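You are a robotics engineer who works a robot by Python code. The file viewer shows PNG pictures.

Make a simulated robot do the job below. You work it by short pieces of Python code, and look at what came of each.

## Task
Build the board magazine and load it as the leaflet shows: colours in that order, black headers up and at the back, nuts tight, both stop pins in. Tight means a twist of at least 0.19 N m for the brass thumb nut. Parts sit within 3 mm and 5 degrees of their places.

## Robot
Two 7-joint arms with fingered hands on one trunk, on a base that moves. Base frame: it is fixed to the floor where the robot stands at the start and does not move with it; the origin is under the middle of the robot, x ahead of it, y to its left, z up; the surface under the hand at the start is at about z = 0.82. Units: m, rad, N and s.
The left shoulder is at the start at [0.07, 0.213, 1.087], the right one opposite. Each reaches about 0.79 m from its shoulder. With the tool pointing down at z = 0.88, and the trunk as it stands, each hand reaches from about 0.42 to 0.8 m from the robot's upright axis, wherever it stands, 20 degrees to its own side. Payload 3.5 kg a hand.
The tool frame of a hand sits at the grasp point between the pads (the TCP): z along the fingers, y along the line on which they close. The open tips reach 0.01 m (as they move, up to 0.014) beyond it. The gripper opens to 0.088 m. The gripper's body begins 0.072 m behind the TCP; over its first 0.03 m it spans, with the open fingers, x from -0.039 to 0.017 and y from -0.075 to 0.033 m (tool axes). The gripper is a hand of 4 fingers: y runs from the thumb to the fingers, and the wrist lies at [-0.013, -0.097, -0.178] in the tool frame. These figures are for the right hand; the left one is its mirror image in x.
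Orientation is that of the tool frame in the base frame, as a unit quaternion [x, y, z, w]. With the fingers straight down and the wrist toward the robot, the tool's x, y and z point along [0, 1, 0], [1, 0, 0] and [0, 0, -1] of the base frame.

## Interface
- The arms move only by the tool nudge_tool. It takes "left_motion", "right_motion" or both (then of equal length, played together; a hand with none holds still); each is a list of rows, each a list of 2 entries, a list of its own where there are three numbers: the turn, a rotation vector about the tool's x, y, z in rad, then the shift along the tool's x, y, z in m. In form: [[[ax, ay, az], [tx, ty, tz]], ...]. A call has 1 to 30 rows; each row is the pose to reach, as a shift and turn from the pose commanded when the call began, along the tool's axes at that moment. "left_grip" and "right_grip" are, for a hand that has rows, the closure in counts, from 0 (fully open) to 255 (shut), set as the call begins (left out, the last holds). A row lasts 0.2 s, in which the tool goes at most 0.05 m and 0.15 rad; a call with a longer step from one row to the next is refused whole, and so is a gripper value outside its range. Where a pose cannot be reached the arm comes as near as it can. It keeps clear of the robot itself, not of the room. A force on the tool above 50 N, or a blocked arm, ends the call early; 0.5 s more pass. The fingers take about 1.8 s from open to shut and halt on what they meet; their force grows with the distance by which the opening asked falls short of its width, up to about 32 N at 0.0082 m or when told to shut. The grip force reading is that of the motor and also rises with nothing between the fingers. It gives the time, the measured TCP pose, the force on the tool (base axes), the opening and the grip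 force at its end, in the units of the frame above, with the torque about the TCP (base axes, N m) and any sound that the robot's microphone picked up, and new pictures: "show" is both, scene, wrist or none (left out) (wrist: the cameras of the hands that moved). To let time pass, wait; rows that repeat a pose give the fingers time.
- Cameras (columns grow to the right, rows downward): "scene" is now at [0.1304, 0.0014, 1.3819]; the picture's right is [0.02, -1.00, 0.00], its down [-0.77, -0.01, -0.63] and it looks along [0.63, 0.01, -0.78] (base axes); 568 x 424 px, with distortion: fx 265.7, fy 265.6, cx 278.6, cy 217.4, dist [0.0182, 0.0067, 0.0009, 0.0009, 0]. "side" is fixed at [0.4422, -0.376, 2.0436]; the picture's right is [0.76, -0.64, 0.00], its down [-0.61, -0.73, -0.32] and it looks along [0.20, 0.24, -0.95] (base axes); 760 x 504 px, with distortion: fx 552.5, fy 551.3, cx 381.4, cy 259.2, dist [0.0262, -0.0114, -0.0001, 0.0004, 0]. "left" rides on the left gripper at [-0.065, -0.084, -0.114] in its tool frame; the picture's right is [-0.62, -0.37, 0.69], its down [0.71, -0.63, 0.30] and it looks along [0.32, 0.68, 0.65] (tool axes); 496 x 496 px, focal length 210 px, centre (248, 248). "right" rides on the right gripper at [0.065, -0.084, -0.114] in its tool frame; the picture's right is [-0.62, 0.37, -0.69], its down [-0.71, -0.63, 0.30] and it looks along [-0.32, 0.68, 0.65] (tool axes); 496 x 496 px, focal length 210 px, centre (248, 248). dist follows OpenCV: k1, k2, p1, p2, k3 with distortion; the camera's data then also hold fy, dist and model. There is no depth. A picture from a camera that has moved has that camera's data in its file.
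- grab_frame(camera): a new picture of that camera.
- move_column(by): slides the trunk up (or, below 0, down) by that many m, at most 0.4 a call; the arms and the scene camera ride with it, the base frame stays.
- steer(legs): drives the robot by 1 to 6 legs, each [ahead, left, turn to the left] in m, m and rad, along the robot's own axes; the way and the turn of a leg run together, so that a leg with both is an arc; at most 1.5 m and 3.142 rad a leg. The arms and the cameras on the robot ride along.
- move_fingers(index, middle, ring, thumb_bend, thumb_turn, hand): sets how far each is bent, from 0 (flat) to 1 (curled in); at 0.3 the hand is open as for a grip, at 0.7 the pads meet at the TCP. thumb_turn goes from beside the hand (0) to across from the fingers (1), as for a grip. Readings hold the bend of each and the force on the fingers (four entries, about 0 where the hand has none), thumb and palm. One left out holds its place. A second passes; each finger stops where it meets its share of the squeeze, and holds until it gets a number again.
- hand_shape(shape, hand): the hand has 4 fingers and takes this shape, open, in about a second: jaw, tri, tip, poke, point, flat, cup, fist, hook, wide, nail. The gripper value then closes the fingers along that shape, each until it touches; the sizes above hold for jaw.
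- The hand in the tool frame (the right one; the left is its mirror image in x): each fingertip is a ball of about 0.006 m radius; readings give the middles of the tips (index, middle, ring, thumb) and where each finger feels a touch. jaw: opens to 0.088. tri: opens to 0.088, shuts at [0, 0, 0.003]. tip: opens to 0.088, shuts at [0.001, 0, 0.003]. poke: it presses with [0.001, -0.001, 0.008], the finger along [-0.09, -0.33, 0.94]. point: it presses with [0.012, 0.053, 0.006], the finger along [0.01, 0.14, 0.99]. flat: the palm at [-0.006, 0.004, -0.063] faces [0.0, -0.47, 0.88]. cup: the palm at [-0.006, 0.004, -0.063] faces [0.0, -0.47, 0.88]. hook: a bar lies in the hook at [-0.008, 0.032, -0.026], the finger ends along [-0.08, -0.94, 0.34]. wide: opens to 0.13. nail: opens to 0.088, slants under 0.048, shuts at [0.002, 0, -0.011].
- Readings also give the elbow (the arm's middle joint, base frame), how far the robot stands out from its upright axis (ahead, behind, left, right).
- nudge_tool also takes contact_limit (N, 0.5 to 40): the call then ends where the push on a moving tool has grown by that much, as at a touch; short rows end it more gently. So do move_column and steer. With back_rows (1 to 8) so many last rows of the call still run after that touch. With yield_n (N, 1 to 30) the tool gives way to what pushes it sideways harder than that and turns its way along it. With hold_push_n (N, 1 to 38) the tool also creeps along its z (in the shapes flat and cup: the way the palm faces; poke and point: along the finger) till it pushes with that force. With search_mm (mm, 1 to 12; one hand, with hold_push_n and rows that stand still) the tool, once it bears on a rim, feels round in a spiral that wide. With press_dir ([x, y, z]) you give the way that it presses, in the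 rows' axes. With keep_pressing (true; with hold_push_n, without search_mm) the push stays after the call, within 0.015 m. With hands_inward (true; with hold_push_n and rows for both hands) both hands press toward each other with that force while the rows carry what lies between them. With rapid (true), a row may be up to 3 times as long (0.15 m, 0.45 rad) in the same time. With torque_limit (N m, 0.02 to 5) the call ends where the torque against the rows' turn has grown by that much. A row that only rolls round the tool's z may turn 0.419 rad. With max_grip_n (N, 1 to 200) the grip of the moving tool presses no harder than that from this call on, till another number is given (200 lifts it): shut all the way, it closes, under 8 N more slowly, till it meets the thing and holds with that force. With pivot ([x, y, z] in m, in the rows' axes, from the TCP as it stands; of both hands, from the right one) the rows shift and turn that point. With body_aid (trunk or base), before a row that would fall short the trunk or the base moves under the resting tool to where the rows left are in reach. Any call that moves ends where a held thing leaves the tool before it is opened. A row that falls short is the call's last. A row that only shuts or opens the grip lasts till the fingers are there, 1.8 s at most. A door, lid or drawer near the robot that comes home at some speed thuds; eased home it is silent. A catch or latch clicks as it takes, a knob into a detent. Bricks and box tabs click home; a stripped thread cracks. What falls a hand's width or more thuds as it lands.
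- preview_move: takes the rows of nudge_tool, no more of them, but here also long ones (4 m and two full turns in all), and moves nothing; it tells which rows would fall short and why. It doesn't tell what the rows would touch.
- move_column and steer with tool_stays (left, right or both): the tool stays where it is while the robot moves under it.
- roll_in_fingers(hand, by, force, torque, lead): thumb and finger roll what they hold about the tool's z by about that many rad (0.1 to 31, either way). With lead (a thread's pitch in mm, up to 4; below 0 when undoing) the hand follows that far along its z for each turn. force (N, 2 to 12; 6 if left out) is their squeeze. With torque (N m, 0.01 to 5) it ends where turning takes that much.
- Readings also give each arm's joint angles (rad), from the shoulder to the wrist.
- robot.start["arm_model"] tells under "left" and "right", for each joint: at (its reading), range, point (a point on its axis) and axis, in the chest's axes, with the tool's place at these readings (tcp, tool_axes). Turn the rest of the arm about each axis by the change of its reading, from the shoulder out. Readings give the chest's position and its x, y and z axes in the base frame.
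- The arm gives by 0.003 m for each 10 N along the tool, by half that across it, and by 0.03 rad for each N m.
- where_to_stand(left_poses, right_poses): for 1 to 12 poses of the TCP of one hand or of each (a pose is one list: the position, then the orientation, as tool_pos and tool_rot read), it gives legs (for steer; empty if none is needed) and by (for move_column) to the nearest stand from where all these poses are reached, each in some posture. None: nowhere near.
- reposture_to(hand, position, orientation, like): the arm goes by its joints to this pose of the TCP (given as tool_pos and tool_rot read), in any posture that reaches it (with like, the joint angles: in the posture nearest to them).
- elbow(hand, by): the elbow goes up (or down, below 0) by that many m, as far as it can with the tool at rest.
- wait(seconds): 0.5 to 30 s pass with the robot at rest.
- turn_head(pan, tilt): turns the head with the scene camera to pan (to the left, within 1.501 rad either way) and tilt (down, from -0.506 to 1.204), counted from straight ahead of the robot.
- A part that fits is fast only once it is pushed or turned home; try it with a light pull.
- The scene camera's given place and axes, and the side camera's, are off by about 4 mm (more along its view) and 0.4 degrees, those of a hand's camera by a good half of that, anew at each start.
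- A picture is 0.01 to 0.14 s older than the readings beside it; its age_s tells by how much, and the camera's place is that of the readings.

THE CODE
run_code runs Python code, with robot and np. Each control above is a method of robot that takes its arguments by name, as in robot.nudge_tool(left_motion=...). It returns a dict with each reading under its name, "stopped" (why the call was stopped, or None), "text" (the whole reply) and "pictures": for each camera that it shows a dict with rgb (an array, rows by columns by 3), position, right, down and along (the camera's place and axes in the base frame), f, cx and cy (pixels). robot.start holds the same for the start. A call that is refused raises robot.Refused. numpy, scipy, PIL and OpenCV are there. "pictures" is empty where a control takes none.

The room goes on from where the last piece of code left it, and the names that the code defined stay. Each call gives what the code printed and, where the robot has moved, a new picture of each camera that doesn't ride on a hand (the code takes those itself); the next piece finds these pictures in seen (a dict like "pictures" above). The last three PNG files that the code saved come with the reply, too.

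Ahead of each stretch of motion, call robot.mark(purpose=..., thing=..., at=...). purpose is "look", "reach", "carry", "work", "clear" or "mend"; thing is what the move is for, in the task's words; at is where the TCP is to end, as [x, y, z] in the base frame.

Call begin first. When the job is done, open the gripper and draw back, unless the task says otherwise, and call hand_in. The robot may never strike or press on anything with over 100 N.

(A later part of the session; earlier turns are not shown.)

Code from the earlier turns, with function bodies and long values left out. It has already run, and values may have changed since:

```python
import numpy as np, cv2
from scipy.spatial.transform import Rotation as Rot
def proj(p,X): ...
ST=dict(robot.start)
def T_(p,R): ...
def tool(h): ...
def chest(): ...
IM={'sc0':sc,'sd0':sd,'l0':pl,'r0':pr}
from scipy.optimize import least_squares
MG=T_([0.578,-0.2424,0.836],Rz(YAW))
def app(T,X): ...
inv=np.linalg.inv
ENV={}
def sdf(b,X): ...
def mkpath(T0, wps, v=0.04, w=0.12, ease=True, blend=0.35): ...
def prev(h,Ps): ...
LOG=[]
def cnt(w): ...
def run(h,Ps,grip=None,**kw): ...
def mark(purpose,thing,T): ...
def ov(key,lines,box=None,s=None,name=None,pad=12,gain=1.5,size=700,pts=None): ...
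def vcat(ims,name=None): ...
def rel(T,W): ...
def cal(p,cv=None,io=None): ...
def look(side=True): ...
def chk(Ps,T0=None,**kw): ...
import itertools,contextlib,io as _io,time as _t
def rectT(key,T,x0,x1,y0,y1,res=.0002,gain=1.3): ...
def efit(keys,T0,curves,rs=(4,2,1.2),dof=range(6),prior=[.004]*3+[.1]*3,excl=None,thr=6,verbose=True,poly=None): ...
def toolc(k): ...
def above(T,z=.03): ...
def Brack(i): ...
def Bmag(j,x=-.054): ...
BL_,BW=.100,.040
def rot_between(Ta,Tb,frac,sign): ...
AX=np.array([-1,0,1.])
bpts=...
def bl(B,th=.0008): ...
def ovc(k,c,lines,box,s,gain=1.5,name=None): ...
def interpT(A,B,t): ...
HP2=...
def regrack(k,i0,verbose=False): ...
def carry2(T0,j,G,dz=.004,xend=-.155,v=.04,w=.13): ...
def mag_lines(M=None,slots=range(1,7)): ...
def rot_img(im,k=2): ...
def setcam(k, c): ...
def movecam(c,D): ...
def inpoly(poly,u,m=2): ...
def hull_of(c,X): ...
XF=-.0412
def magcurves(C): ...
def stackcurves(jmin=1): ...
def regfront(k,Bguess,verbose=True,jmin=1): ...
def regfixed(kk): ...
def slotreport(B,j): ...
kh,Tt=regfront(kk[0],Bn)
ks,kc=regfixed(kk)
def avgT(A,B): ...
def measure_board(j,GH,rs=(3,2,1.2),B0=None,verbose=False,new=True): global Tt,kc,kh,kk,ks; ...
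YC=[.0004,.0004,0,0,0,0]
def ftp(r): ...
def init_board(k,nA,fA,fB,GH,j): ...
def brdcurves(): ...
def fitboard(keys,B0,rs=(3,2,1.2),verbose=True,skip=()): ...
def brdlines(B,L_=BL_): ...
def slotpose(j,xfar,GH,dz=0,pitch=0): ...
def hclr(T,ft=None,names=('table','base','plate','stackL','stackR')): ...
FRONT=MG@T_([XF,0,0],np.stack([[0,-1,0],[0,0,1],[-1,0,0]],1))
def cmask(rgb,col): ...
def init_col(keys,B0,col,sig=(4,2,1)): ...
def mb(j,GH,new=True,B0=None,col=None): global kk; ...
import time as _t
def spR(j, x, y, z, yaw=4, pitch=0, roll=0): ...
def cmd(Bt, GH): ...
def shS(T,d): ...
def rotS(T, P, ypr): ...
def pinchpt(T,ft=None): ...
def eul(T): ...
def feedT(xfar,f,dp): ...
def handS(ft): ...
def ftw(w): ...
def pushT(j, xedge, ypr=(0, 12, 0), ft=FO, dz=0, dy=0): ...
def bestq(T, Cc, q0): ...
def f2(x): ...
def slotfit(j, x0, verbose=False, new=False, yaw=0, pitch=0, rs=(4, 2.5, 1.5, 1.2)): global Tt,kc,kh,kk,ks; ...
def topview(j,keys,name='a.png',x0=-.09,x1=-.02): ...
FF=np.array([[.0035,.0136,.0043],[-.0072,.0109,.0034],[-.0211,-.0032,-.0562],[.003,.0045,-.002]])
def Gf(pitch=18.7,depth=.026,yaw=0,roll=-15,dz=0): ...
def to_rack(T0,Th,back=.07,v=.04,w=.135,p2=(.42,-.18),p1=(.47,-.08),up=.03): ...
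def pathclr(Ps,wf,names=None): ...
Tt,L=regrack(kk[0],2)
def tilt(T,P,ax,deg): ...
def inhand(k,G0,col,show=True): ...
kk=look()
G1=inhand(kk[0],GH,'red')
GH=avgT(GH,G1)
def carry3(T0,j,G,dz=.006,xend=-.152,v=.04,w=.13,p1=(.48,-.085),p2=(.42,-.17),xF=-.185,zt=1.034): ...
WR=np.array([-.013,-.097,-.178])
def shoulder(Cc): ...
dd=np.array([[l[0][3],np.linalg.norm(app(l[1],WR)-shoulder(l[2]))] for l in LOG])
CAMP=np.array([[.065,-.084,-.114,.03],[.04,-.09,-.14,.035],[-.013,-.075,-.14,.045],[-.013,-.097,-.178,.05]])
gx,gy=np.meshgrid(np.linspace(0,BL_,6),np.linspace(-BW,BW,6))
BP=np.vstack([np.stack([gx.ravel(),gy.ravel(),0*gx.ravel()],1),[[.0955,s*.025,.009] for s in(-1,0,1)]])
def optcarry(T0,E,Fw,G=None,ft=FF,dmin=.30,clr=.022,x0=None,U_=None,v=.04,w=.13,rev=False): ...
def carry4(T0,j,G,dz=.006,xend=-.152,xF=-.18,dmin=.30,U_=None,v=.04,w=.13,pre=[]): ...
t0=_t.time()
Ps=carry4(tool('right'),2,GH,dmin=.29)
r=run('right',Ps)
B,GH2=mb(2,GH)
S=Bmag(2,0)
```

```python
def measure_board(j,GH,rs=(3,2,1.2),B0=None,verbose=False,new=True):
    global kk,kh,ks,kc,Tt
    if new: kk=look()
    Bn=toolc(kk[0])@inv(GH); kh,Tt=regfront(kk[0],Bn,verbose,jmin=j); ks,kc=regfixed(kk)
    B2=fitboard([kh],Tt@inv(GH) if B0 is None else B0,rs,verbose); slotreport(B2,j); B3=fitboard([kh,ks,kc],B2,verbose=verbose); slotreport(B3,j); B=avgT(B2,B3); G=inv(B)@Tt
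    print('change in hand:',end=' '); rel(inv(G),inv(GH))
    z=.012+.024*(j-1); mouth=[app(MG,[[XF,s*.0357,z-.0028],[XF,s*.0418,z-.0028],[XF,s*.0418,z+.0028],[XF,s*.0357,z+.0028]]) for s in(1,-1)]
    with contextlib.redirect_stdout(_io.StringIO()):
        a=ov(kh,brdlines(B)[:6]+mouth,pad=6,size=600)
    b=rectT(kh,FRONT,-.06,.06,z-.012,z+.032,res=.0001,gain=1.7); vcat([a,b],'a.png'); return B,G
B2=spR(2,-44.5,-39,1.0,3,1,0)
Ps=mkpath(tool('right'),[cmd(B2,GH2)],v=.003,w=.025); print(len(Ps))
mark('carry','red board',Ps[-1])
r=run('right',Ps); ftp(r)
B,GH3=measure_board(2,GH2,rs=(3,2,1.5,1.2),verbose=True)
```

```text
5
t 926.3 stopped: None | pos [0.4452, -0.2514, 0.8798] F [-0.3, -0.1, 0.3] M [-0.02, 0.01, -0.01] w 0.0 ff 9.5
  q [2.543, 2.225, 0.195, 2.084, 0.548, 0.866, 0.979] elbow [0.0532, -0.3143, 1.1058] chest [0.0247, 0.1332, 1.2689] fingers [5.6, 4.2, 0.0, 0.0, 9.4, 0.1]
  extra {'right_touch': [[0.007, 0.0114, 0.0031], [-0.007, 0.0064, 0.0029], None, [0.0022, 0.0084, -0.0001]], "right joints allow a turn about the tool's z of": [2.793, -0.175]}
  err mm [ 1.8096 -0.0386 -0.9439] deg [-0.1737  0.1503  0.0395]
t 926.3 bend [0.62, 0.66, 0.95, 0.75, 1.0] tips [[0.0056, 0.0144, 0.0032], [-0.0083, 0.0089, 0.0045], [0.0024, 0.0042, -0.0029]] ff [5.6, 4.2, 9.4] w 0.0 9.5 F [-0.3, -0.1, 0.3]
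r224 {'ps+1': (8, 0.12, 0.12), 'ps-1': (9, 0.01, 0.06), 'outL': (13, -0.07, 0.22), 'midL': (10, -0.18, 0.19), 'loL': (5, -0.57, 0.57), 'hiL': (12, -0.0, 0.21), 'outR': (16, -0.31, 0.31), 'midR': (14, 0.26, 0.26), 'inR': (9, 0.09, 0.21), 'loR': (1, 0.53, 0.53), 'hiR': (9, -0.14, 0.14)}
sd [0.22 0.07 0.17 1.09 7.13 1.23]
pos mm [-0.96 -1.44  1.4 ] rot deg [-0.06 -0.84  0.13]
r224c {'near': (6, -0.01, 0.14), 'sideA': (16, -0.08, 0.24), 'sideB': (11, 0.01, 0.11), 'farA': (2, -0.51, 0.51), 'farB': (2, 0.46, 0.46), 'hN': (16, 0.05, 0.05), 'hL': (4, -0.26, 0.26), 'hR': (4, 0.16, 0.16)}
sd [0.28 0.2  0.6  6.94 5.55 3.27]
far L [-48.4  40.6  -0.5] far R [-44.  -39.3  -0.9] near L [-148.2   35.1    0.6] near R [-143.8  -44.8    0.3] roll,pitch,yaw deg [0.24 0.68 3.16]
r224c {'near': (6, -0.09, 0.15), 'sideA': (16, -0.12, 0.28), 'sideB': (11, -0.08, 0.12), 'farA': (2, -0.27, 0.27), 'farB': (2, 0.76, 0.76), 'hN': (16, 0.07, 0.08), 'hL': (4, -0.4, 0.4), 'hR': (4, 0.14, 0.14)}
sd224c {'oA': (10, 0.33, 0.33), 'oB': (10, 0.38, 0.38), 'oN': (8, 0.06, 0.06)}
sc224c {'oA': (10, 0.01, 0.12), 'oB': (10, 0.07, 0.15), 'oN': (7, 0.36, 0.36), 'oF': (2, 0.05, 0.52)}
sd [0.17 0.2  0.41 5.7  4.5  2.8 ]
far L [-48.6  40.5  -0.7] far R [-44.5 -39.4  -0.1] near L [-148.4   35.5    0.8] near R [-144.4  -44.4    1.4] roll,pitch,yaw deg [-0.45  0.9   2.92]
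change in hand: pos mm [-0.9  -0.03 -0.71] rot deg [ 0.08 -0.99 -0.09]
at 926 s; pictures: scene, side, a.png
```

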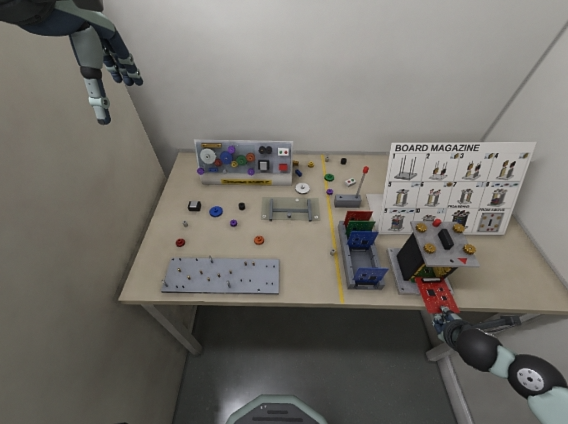

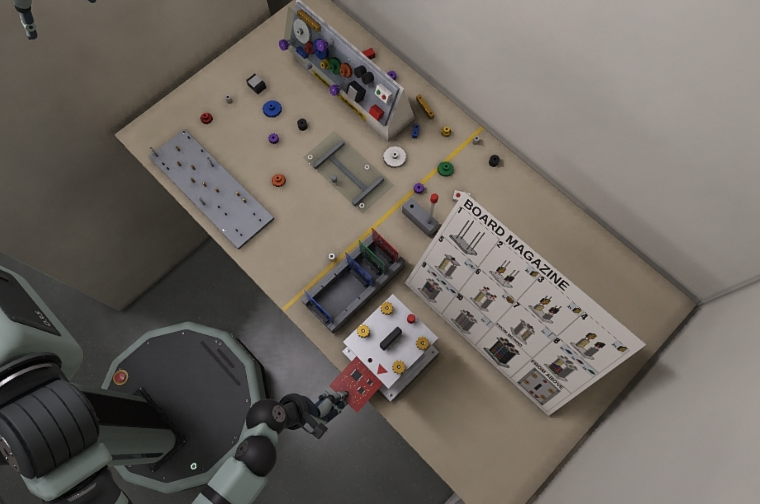

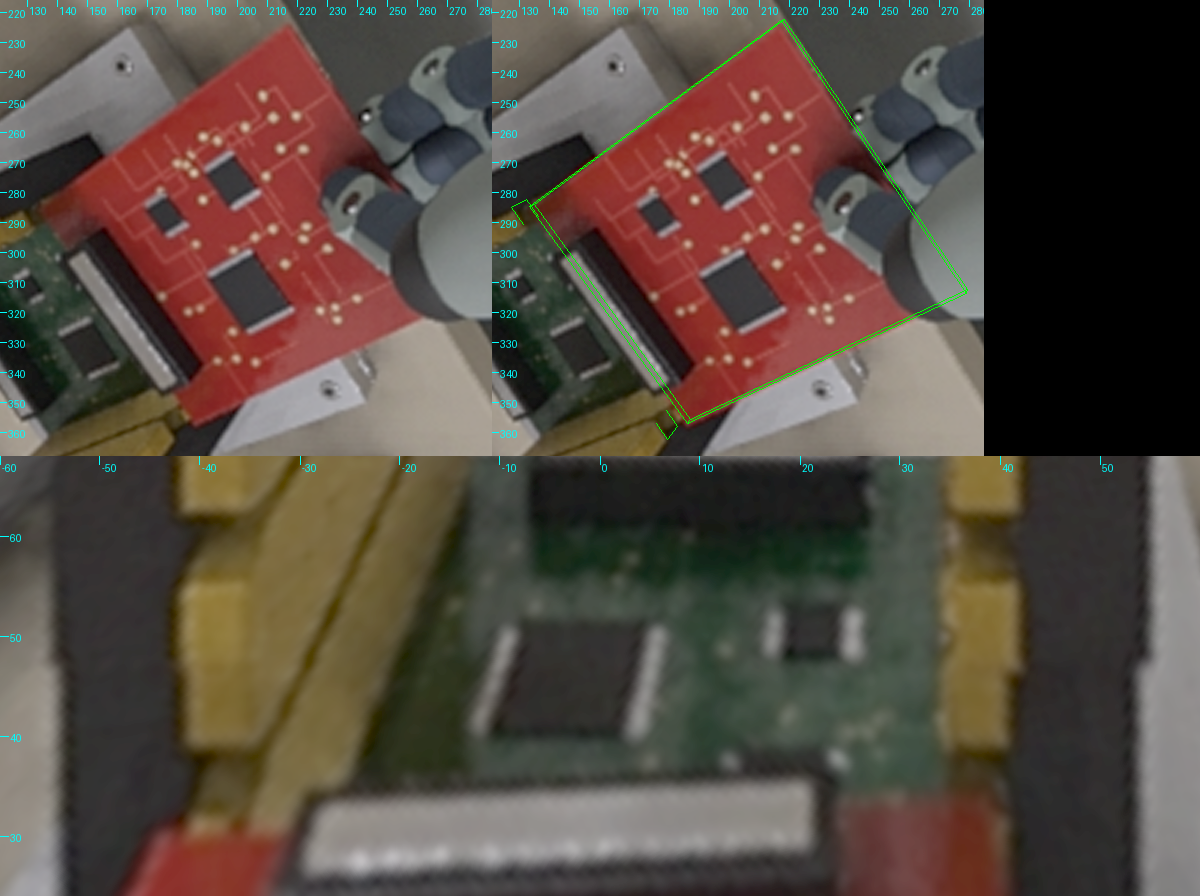

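```python
GH2=avgT(GH2,GH3); T0=tool('right')
Ps=[shS(T0,d) for d in([1.5,-.3,0],[4,-.6,0],[6.5,-.9,0],[9,-.9,0],[11.5,-.7,0],[14,-.4,0])]
mark('carry','red board',Ps[-1])
r=run('right',Ps); ftp(r)
B,GH3=measure_board(2,GH2,rs=(3,2,1.5,1.2))
```

```text
t 928.0 stopped: None | pos [0.4597, -0.2512, 0.88] F [0.2, 0.4, -0.2] M [0.04, 0.0, -0.01] w 0.0 ff 9.7
  q [2.627, 2.22, 0.15, 2.047, 0.583, 0.874, 0.997] elbow [0.0646, -0.3152, 1.1024] chest [0.0248, 0.1332, 1.2689] fingers [5.6, 4.1, 0.1, 0.0, 9.3, 0.0]
  extra {'right_touch': [[0.0076, 0.0111, 0.0028], [-0.007, 0.0062, 0.0026], None, [0.0021, 0.009, 0.0009]], "right joints allow a turn about the tool's z of": [2.793, -0.175]}
  err mm [ 0.509  -0.4412  0.2   ] deg [-0.0667 -0.0803  0.2604]
t 928.0 bend [0.62, 0.66, 0.95, 0.75, 1.0] tips [[0.0056, 0.0144, 0.0032], [-0.0083, 0.0089, 0.0045], [0.0024, 0.0042, -0.0029]] ff [5.6, 4.1, 9.3] w 0.0 9.7 F [0.2, 0.4, -0.2]
far L [-32.9  41.2  -0.3] far R [-28.  -38.6  -1.2] near L [-132.7   35.2    2.2] near R [-127.8  -44.7    1.2] roll,pitch,yaw deg [0.63 1.42 3.48]
far L [-32.9  41.   -0.7] far R [-28.5 -38.8  -0.5] near L [-132.7   35.6    2.1] near R [-128.3  -44.3    2.2] roll,pitch,yaw deg [-0.16  1.55  3.14]
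change in hand: pos mm [ 0.73 -0.09  0.77] rot deg [0.34 1.04 0.2 ]
at 928 s; pictures: scene, side, a.png
```

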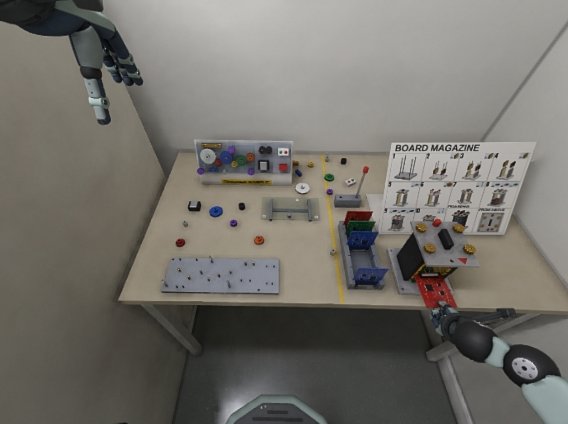

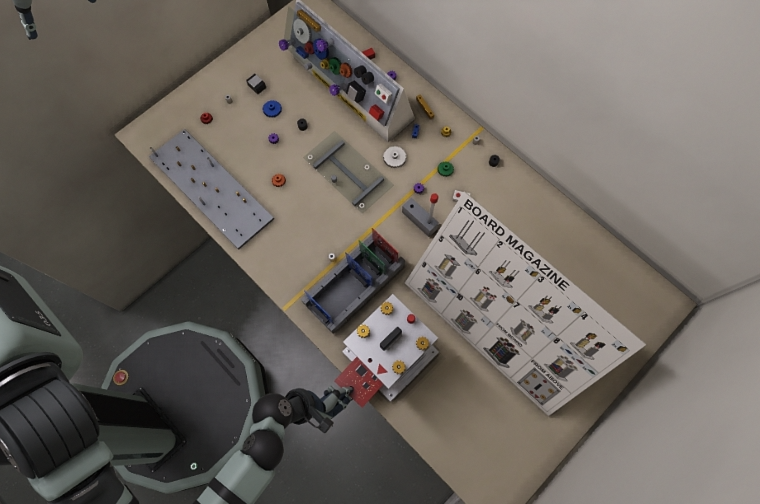

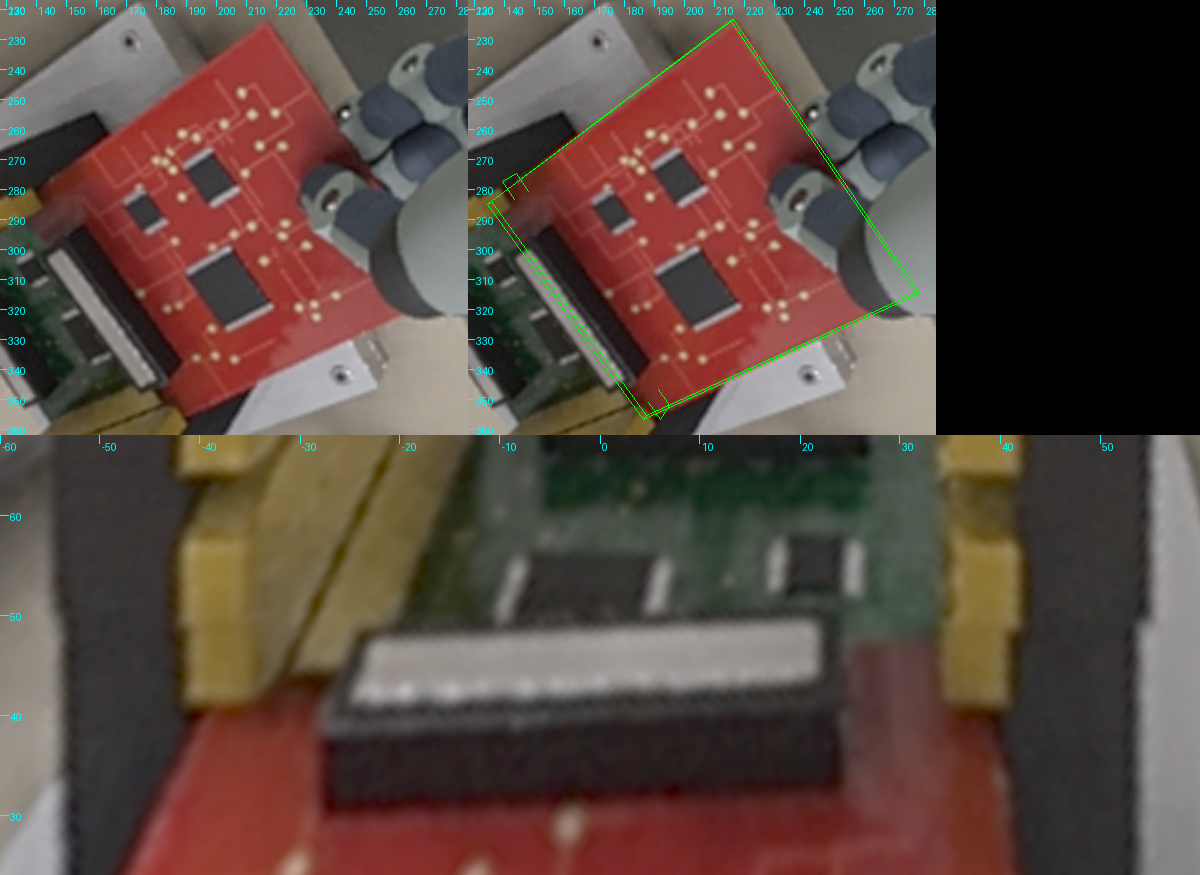

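```python
GH2=avgT(GH2,GH3); ftn=np.array(r['right_fingertips']); Bc=Tt@inv(GH2); slotreport(Bc,2)
def feedpath(j,Bc,GH,xnear,v=.007):
    S=Bmag(j,0); E=inv(S)@Bc; far=app(E,[BL_,0,0]); e0=Rot.from_matrix(E[:3,:3]).as_rotvec()
    def P(xf,f):
        R=Rot.from_rotvec(e0*(1-f)).as_matrix(); return S@T_([xf,far[1]*(1-f)+YC[j-1]*f,far[2]],R)@T_([-BL_,0,0],np.eye(3))@GH
    return [P(far[0]+.006,.6),P(far[0]+.016,1),P(xnear+BL_,1)]
NM=('table','base','plate','stackL','stackR','slot1')
for xn in(-.09,-.085,-.08,-.075):
    W=feedpath(2,Bc,GH2,xn); print(xn,hclr(W[-1],ftn,NM),hclr(W[-1],ftw(.03),NM),bestq(W[-1],chest(),np.array(ST['right_joint angles']))[0])
C=tool('right')@inv(Tt); W=feedpath(2,Bc,GH2,-.083); Ps=mkpath(tool('right'),[C@T for T in W],v=.006,w=.025); print(len(Ps)); prev('right',Ps); chk(Ps,nofing=True)
```

```text
far L [-33.2  41.   -0.1] far R [-28.7 -38.9  -0.2] near L [-133.    35.4    1.6] near R [-128.5  -44.5    1.5] roll,pitch,yaw deg [0.08 0.97 3.21]
-0.09 [(19.6, 'base', 12), (22.4, 'slot1', 10)] [(11.7, 'base', 11), (19.4, 'slot1', 10)] 0.1
-0.085 [(17.3, 'base', 13), (18.7, 'slot1', 10)] [(10.6, 'base', 11), (14.5, 'slot1', 10)] 0.05
-0.08 [(15.4, 'slot1', 10), (15.5, 'base', 13)] [(9.2, 'base', 12), (9.8, 'slot1', 10)] 0.05
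-0.075 [(12.9, 'slot1', 10), (14.5, 'base', 14)] [(5.3, 'slot1', 10), (8.3, 'base', 13)] 0.0
10
every row is in reach
30 rows; ik err 0.0001; margin 0.05; q [2.91 2.3  0.   1.91 0.63 0.97 0.98] elbow [ 0.107 -0.295  1.07 ] 
   [(0.055, 'table', 'hand', 29), (0.057, 'plate', 'hand', 28), (0.062, 'base', 'hand', 29), (0.064, 'stackL', 'hand', 29), (0.074, 'rodFL', 'hand', 28), (0.112, 'stackR', 'hand', 6)]
at 928 s; pictures: scene, side
```

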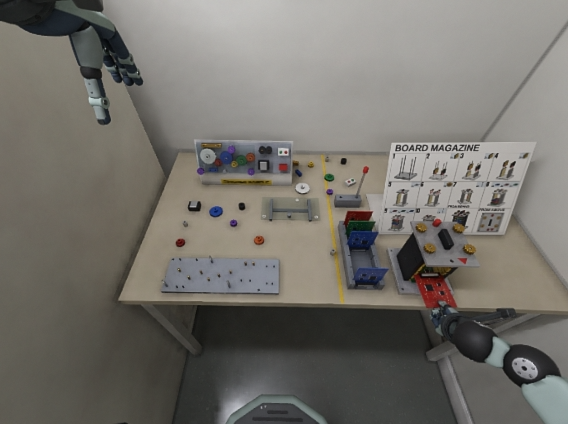

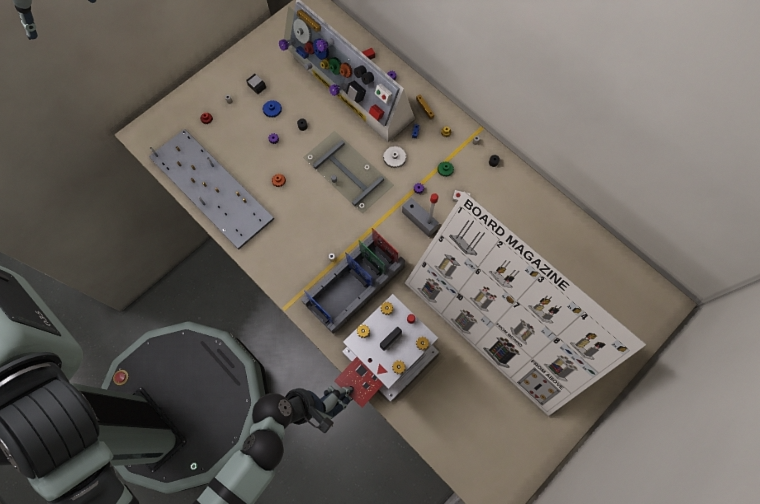

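```python
mark('carry','red board',Ps[-1])
r=run('right',Ps); ftp(r); print(r.get('right_touch'))
kk=look(); kh,Tt=regfront(kk[0],Bmag(2,-.083),False,jmin=2); ks,kc=regfixed(kk); ftn=np.array(r['right_fingertips'])
slotreport(Tt@inv(GH2),2); print((app(inv(S)@Tt,ftn)*1000).round(1).tolist(),eul(Tt))
topview(2,[kh,kc],x0=-.11,x1=-.03)
```

```text
t 930.2 stopped: None | pos [0.5071, -0.2428, 0.8779] F [0.6, -0.3, -0.8] M [-0.01, 0.04, 0.01] w 0.0 ff 9.4
  q [2.901, 2.29, 0.01, 1.92, 0.644, 0.958, 1.009] elbow [0.1078, -0.2964, 1.072] chest [0.0263, 0.1343, 1.2684] fingers [5.6, 4.3, 0.0, 0.0, 9.4, 0.0]
  extra {'right_touch': [[0.0067, 0.0109, 0.0034], [-0.0067, 0.0065, 0.0032], None, [0.0027, 0.0077, 0.0004]], "right joints allow a turn about the tool's z of": [2.618, -0.349]}
  err mm [-0.1537  0.4526 -0.6218] deg [ 0.2604  0.2194 -0.129 ]
t 930.2 bend [0.62, 0.66, 0.95, 0.75, 1.0] tips [[0.0056, 0.0144, 0.0032], [-0.0083, 0.0089, 0.0045], [0.0024, 0.0042, -0.0029]] ff [5.6, 4.3, 9.4] w 0.0 9.4 F [0.6, -0.3, -0.8]
[[0.0067, 0.0109, 0.0034], [-0.0067, 0.0065, 0.0032], None, [0.0027, 0.0077, 0.0004]]
far L [18.6 39.7  1.2] far R [ 18.4 -40.2   0.8] near L [-81.3  40.   -2.2] near R [-81.6 -40.   -2.6] roll,pitch,yaw deg [ 0.32 -1.96 -0.16]
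[[-70.0, -3.1, -8.0], [-66.9, 11.6, -7.4], [-110.3, 32.9, 18.3], [-72.5, 3.3, 2.2]] [ -5.9  17.6 -16.5]
at 930 s; pictures: scene, side, a.png
```

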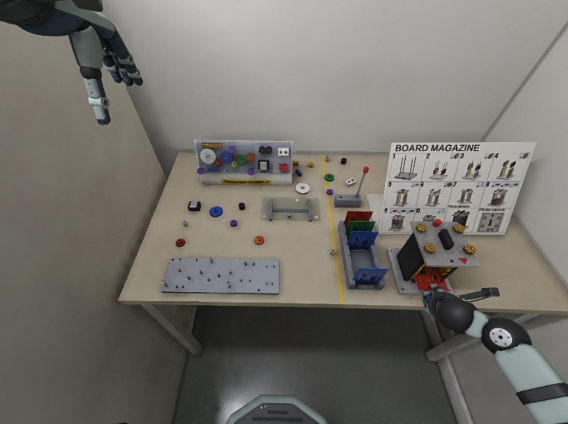

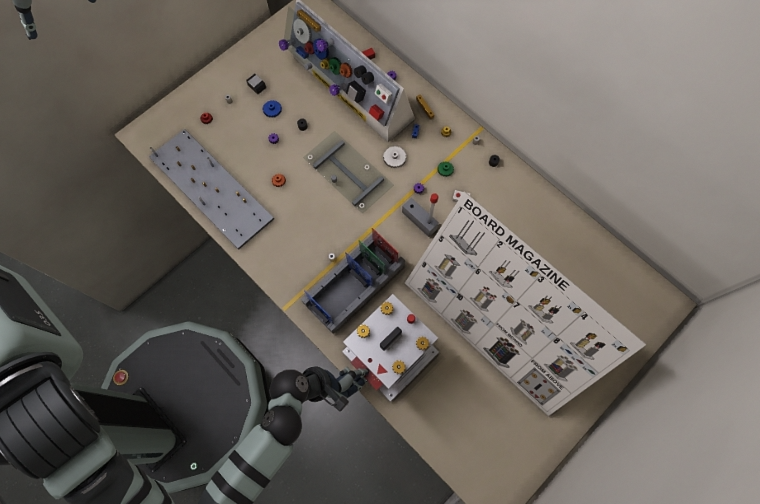

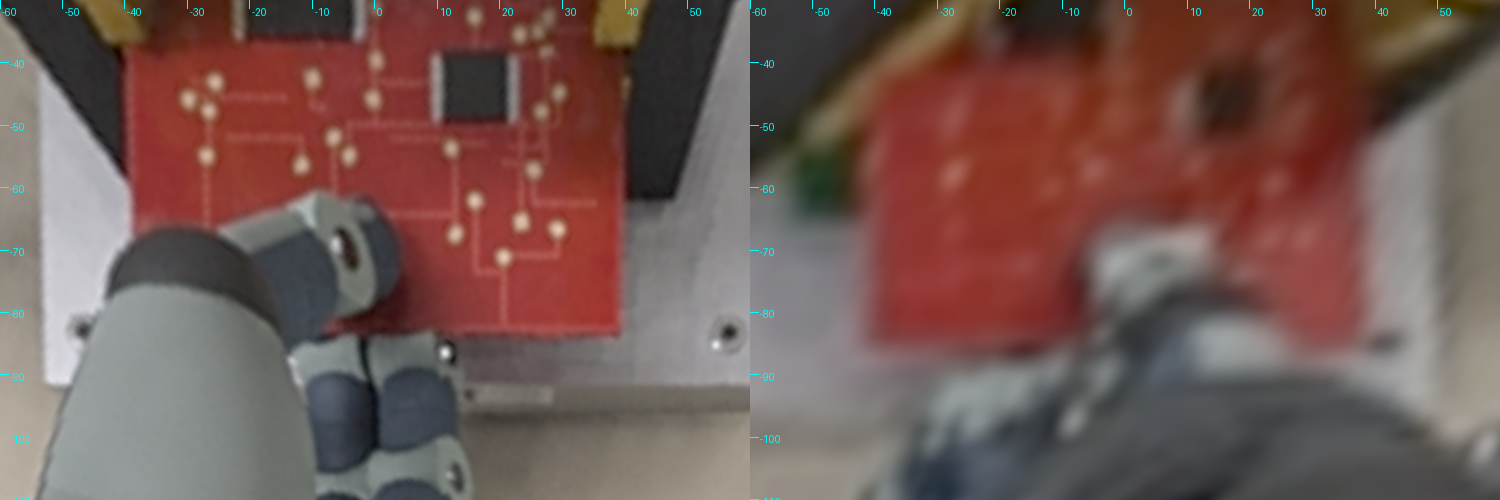

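```python
def topush(j,Tt,xn,w=.03,ypr=(0,12,1),ft=None):
    ft=ftw(w) if ft is None else ft; Tb=pushT(j,xn-.005,ypr,ft=ft,dz=.0003); S=Bmag(j,0)
    xt=app(inv(S)@Tt,ftw(min(w,.03))[:2])[:,0].max(); bk=(xn-.0062-.003-xt)*1000
    pre=[shS(Tt,d) for d in([-.5,0,-.7],[-1.2,0,-1.3],[-4,0,-1.5])]
    return pre+mkpath(pre[-1],[shS(Tt,[bk-1.5,0,-1]),Tb],v=.008,w=.075,ease=False,blend=.25)
W=topush(2,Tt,-.083); C=tool('right')@inv(Tt); Ps=[C@T for T in W]
for i,T in enumerate(W): print(i,(app(inv(S)@T,ftw(.03)[:2])*1000).round(1).tolist(),hclr(T,ftw(.03),NM)[0])
prev('right',Ps+[C@pushT(2,-.05,(0,12,1),ft=ftw(.03))])
```

```text
0 [[-69.2, -4.5, -15.5], [-69.2, 8.8, -19.9]] (6.7, 'base', 12)
1 [[-69.9, -4.5, -16.1], [-69.9, 8.8, -20.5]] (6.5, 'base', 12)
2 [[-72.7, -4.5, -16.3], [-72.7, 8.8, -20.7]] (7.1, 'base', 11)
3 [[-80.2, -4.5, -16.2], [-80.3, 8.8, -20.5]] (9.3, 'base', 10)
4 [[-87.8, -4.5, -15.9], [-87.8, 8.8, -20.3]] (11.7, 'base', 10)
5 [[-93.5, -4.9, -13.9], [-93.5, 8.6, -17.7]] (17.0, 'base', 10)
6 [[-93.9, -5.5, -10.4], [-93.9, 8.2, -13.4]] (20.8, 'base', 10)
7 [[-94.0, -6.0, -6.9], [-94.0, 7.9, -9.0]] (24.6, 'base', 10)
8 [[-94.1, -6.5, -3.3], [-94.1, 7.4, -4.4]] (28.7, 'base', 10)
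9 [[-94.2, -7.0, 0.4], [-94.2, 7.0, 0.2]] (33.0, 'base', 10)
every row is in reach
at 930 s; pictures: scene, side
```

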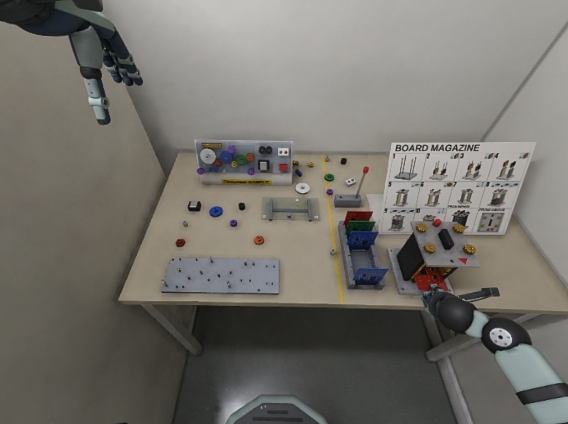

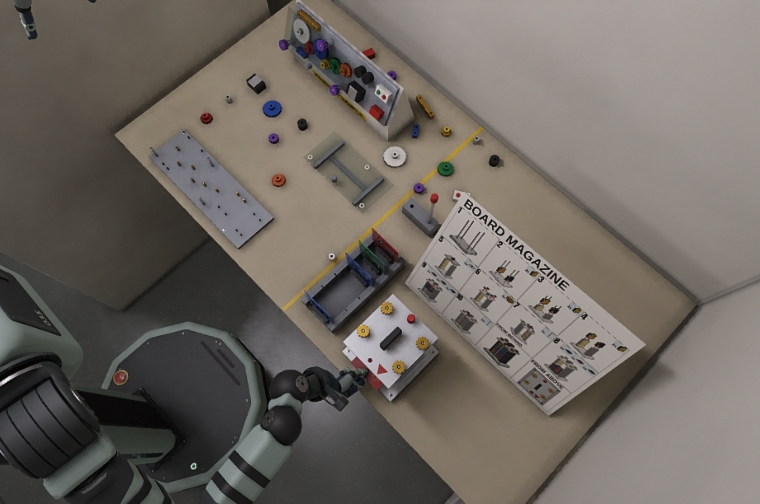

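```python
def topush(j,Tt,xn,w=.028,ypr=(0,12,1),ft=None):
    ft=ftw(w) if ft is None else ft; Tb=pushT(j,xn-.005,ypr,ft=ft,dz=.0003); S=Bmag(j,0)
    xt=app(inv(S)@Tt,ftw(min(w,.03))[:2])[:,0].max(); bk=(xn-.0062-.003-xt)*1000
    pre=[shS(Tt,d) for d in([-.4,0,-.3],[-1.2,0,-.5],[-4,0,-.6])]
    return pre+mkpath(pre[-1],[shS(Tt,[bk-1.5,0,-.3]),Tb],v=.008,w=.075,ease=False,blend=.25)
W=topush(2,Tt,-.083); Ps=[C@T for T in W]
mark('clear','red board',Ps[-1])
r=run('right',Ps,grip=cnt(.028)); ftp(r)
kk=look(); kh,Tt=regfront(kk[0],Bmag(2,-.083),False,jmin=2); ks,kc=regfixed(kk); ftn=np.array(r['right_fingertips'])
print((app(inv(S)@Tt,ftn)*1000).round(1).tolist(),eul(Tt),(Tt[:3,3]-tool('right')[:3,3])*1000)
topview(2,[kh,kc],x0=-.12,x1=-.03)
```

```text
t 933.8 stopped: None | pos [0.4796, -0.254, 0.8959] F [-0.7, 0.7, 0.1] M [0.02, 0.02, 0.0] w 0.0272 ff 0.0
  q [2.625, 2.274, 0.326, 1.967, 0.723, 0.541, 1.176] elbow [0.0605, -0.3068, 1.0939] chest [0.0253, 0.1339, 1.2678] fingers [0.0, 0.0, 0.0, 0.0, 0.1, 0.0]
  extra {"right joints allow a turn about the tool's z of": [2.269, -4.363]}
  err mm [-0.8688 -0.3408  0.4234] deg [-0.008  -0.2305 -0.1477]
t 933.8 bend [0.56, 0.57, 0.95, 0.57, 1.0] tips [[0.0074, 0.0198, 0.0047], [-0.0083, 0.0202, 0.0032], [0.0001, -0.02, 0.0023]] ff [0.0, 0.0, 0.1] w 0.0272 0.0 F [-0.7, 0.7, 0.1]
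[[-98.5, -8.8, 3.8], [-99.9, 6.9, 3.9], [-142.0, 19.5, 41.5], [-91.4, -1.9, 43.1]] [-0.1 13.6  0.6] [0.3932 0.845  0.5671]
at 934 s; pictures: scene, side, a.png
```

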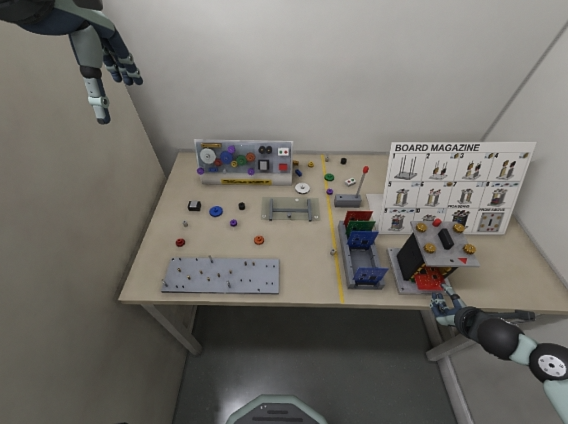

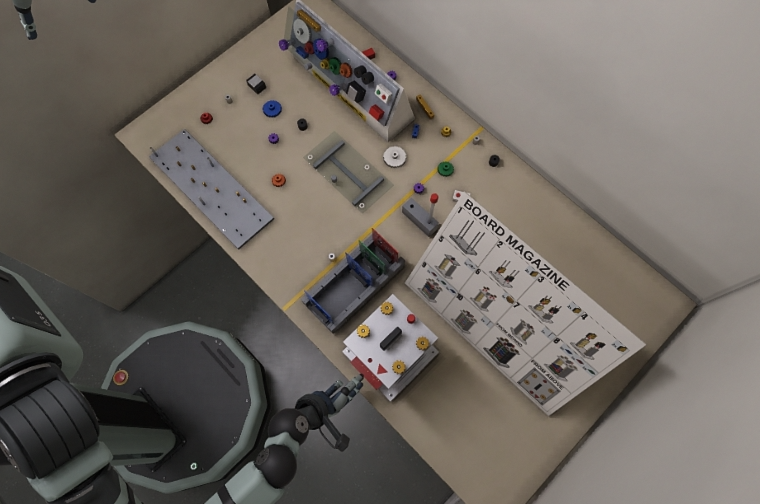

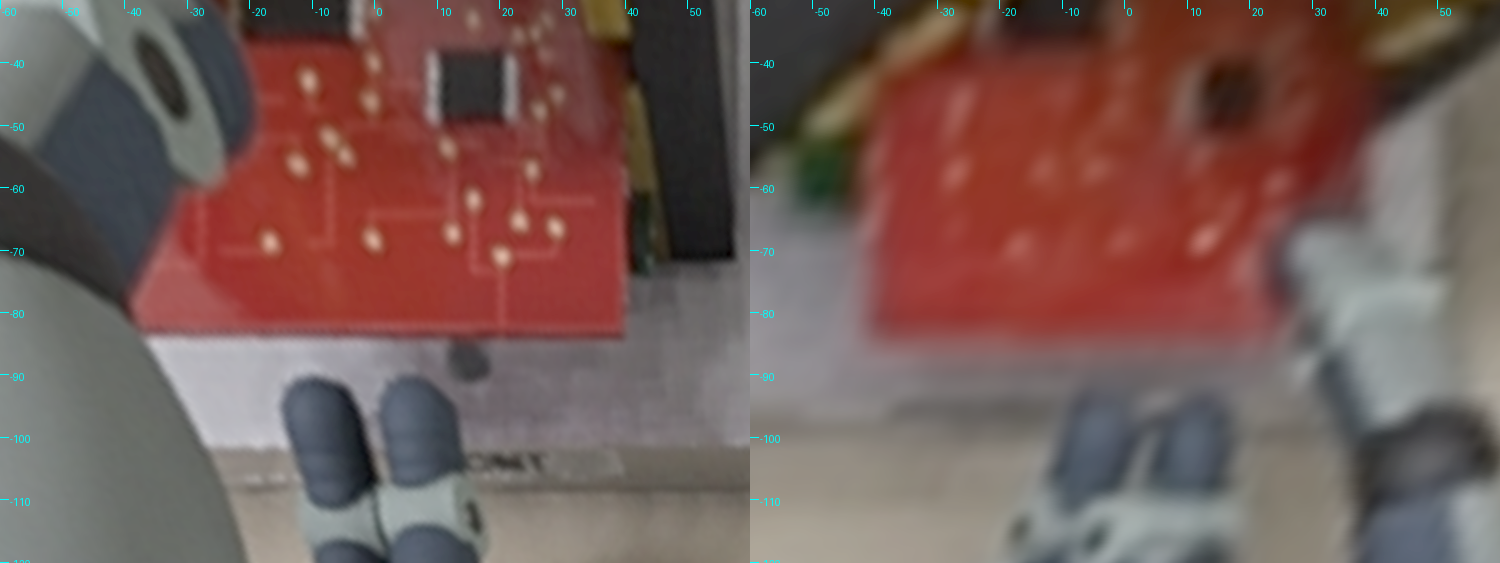

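```python
def regfront(k,Bguess,verbose=True,jmin=1,dof=(0,1,2,5)):
    c=cal(IM[k]); off=np.array([-.04,0,.06]); F0=MG@T_(off,np.eye(3)); H=hull_of(c,np.vstack(brdlines(Bguess))); cv={}
    al=magcurves(c['position']); al={n:(X[X[:,2]>.024*(jmin-1)+.003],D[X[:,2]>.024*(jmin-1)+.003]) for n,(X,D) in al.items()}; al.update(stackcurves(jmin))
    for n,(X,D) in al.items():
        if not len(X): continue
        ok=~inpoly(H,proj(c,app(MG,X)),6)
        if ok.any(): cv[n]=(X[ok]-off,D[ok])
    Fg=efit([k],F0,cv,rs=(4,3,2,1.2),dof=dof,prior=[.003]*3+[.003]*3,verbose=verbose,poly=HP2); D=F0@inv(Fg)
    if verbose: rel(Fg,F0)
    return setcam(k,movecam(c,D)),D@toolc(k)
kh,T3=regfront(kk[0],Bmag(2,-.083),True,jmin=2); print((app(inv(S)@T3,ftn)*1000).round(1).tolist())
Tt=avgT(Tt,T3); C=tool('right')@inv(Tt)
def pushpath(j,xn,ft,ypr=(0,12,1),xe=-.0505,dz0=0.0):
    xs=np.concatenate([[xn-.003],np.linspace(xn+.001,xe-.004,max(2,int((xe-xn)/.005))),[xe-.002,xe]])
    return [pushT(j,x,ypr,ft=ft,dz=dz0*max(0,(-.06-x)/(-.06-xn))+.0002) for x in xs]
W=pushpath(2,-.083,ftn); Ps=[C@T for T in W]; print(min(hclr(T,ftn,NM)[0] for T in W)); prev('right',Ps)
mark('work','red board',Ps[-2])
r=run('right',Ps,contact_limit=3); ftp(r); print(r.get('right_touch'))
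kk=look(); kh,Tt=regfront(kk[0],Bmag(2,-.053),False,jmin=2); ks,kc=regfixed(kk)
print((app(inv(S)@Tt,np.array(r['right_fingertips']))*1000).round(1).tolist(),eul(Tt)); topview(2,[kh,kc])
```

```text
r227 {'ps+1': (9, 0.19, 0.19), 'ps-1': (9, -0.22, 0.23), 'outL': (14, -0.09, 0.44), 'midL': (13, -0.03, 0.39), 'loL': (12, -0.06, 0.13), 'outR': (13, -0.81, 0.81), 'midR': (8, 0.67, 0.67), 'inR': (8, 0.42, 0.42), 'loR': (7, 0.08, 0.1), 'hiR': (6, -0.42, 0.46)}
sd [0.26 0.13 0.11 1.52]
pos mm [ 0.16 -1.   -0.23] rot deg [ 0.    0.   -0.11]
[[-98.5, -8.9, 4.0], [-100.0, 6.8, 4.1], [-141.8, 19.3, 41.9], [-91.2, -2.0, 43.3]]
(16.4, 'slot1', 1)
every row is in reach
t 937.2 stopped: stopped in row 9 (right hand): the force on the tool changed by as much as was asked; the commanded pose now lies on the row's line, as far along as the tool got | pos [0.5204, -0.25, 0.8925] F [-0.4, 0.6, 1.4] M [0.02, -0.01, 0.0] w 0.0283 ff 0.1
  q [2.812, 2.232, 0.152, 1.847, 0.663, 0.531, 1.168] elbow [0.0945, -0.3088, 1.0908] chest [0.0257, 0.1346, 1.2662] fingers [0.0, 0.7, 0.0, 0.0, 0.1, 0.0]
  extra {'right_touch': [None, [-0.0051, 0.0198, 0.0104], None, None], "right joints allow a turn about the tool's z of": [2.443, -1.745], 'stopped in row 9 (right hand)': "the force on the tool changed by as much as was asked; the commanded pose now lies on the row's line, as far along as the tool got"}
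  err mm [-0.8938  0.0023  0.4723] deg [-0.3043  0.0135 -0.0955]
t 937.2 bend [0.56, 0.57, 0.95, 0.57, 1.0] tips [[0.0074, 0.0198, 0.0047], [-0.0067, 0.0199, 0.0025], [0.0001, -0.02, 0.0023]] ff [0.0, 0.7, 0.1] w 0.0283 0.1 F [-0.4, 0.6, 1.4]
[None, [-0.0051, 0.0198, 0.0104], None, None]
[[-57.5, -8.7, -1.0], [-59.7, 5.4, -0.4], [-101.9, 19.2, 36.0], [-51.3, -2.0, 38.5]] [ 0.2 12.4  0.9]
at 937 s; pictures: scene, side, a.png
```

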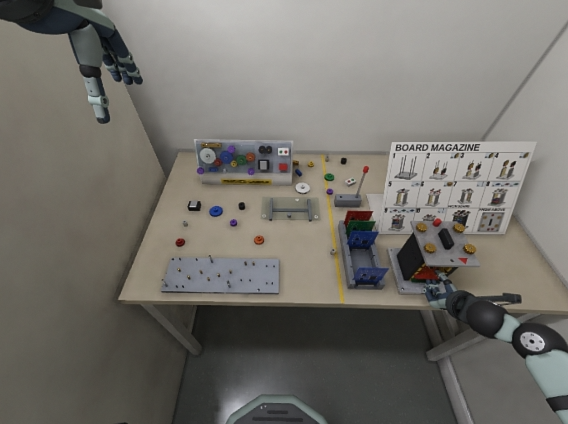

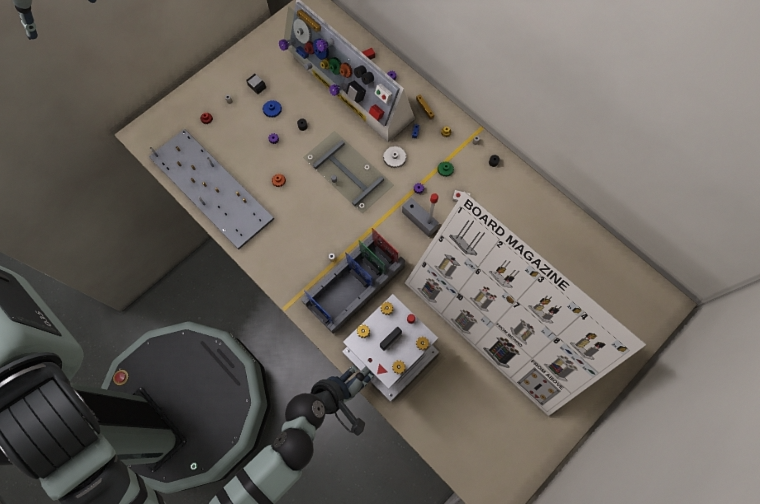

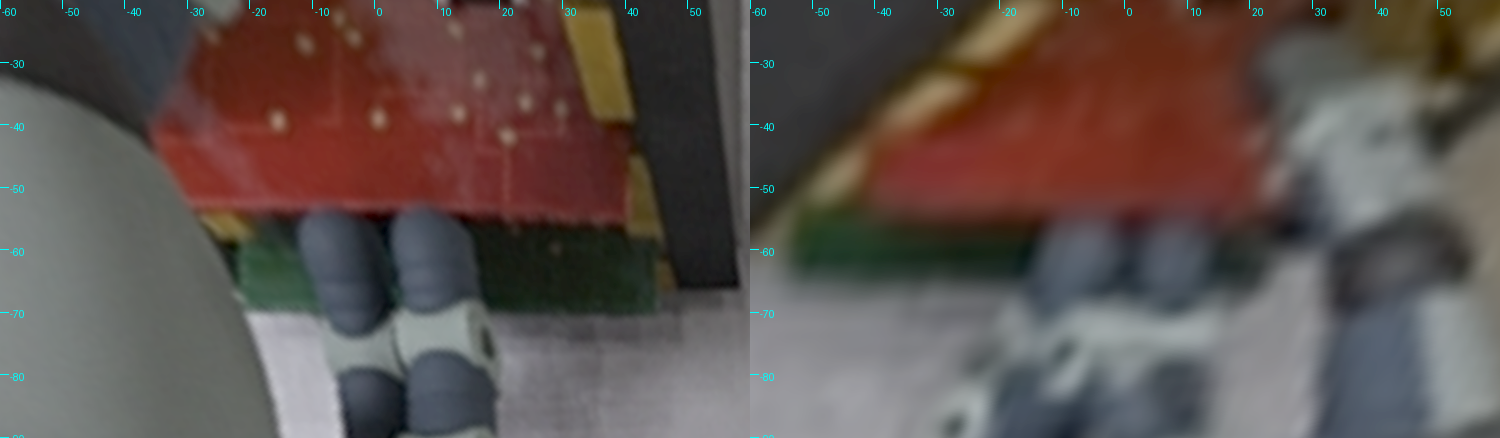

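```python
ENV['slot2']=(inv(Bmag(2,-.0535)@T_([.05,0,0],np.eye(3))),np.array([.05,.04,.0008]))
def to_rack2(T0,Th,back=.045,up=.025,ft=None,dmin=.29,v=.04,w=.135,clr=.022):
    A=shS(T0,[-back*1000,0,3]); U_=above(Th,up)
    Wp=optcarry(U_,A,A,None,ft=ftw(.028) if ft is None else ft,dmin=dmin,clr=clr)
    return mkpath(T0,[A]+Wp[::-1]+[U_,Th],v=v,w=w)
PD=.015; PP_=20
def hover(i): return above(Brack(i)@Gf(PP_,PD,yaw=-2,dz=-.003),.040)
Th=hover(1); print((app(inv(Brack(1))@Th,ftw(.018))*1000).round(1).tolist())
Ps=to_rack2(tool('right'),Th); print(len(Ps)); chk(Ps,w=.02,nofing=True); prev('right',Ps); pathclr(Ps,lambda i:ftw(max(.018,.028-.0098*i)))
```

```text
[[-23.8, -4.6, -10.4], [-24.7, 8.9, -14.1], [-77.2, 27.1, 20.6], [-13.9, 7.7, 15.7]]
cost 0.0091 [[0.471, -0.101, 0.978, 0.008, -0.008, 0.018], [0.451, -0.138, 0.967, 0.006, -0.014, 0.017], [0.459, -0.194, 0.937, 0.0, 0.0, -0.0]]
28
84 rows; ik err 0.0107; margin 0.00; q [ 2.96  2.5   0.11  2.17  0.67  0.72 -2.23] elbow [ 0.108 -0.253  1.031] 
   [(0.048, 'plate', 'hand', 59), (0.063, 'nutFL', 'hand', 69), (0.063, 'table', 'hand', 0), (0.065, 'base', 'hand', 0), (0.067, 'stackR', 'hand', 0), (0.068, 'slot2', 'hand', 0)]
right hand would fall short: row 27, 28 (row 27: joint 1 at its end (1 is at the shoulder); short by 0.01 m and 0.087 rad; another posture of the arm reaches the last pose; with body_aid the robot looks for a place from which the rows are in reach)
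[(11.3, 'brd1', 27, 20), (13.3, 'slot2', 0, 0), (23.8, 'plate', 17, 16), (25.1, 'slot1', 0, 10), (44.2, 'base', 1, 11), (46.8, 'nutFL', 19, 16)]
at 937 s; pictures: scene, side
```

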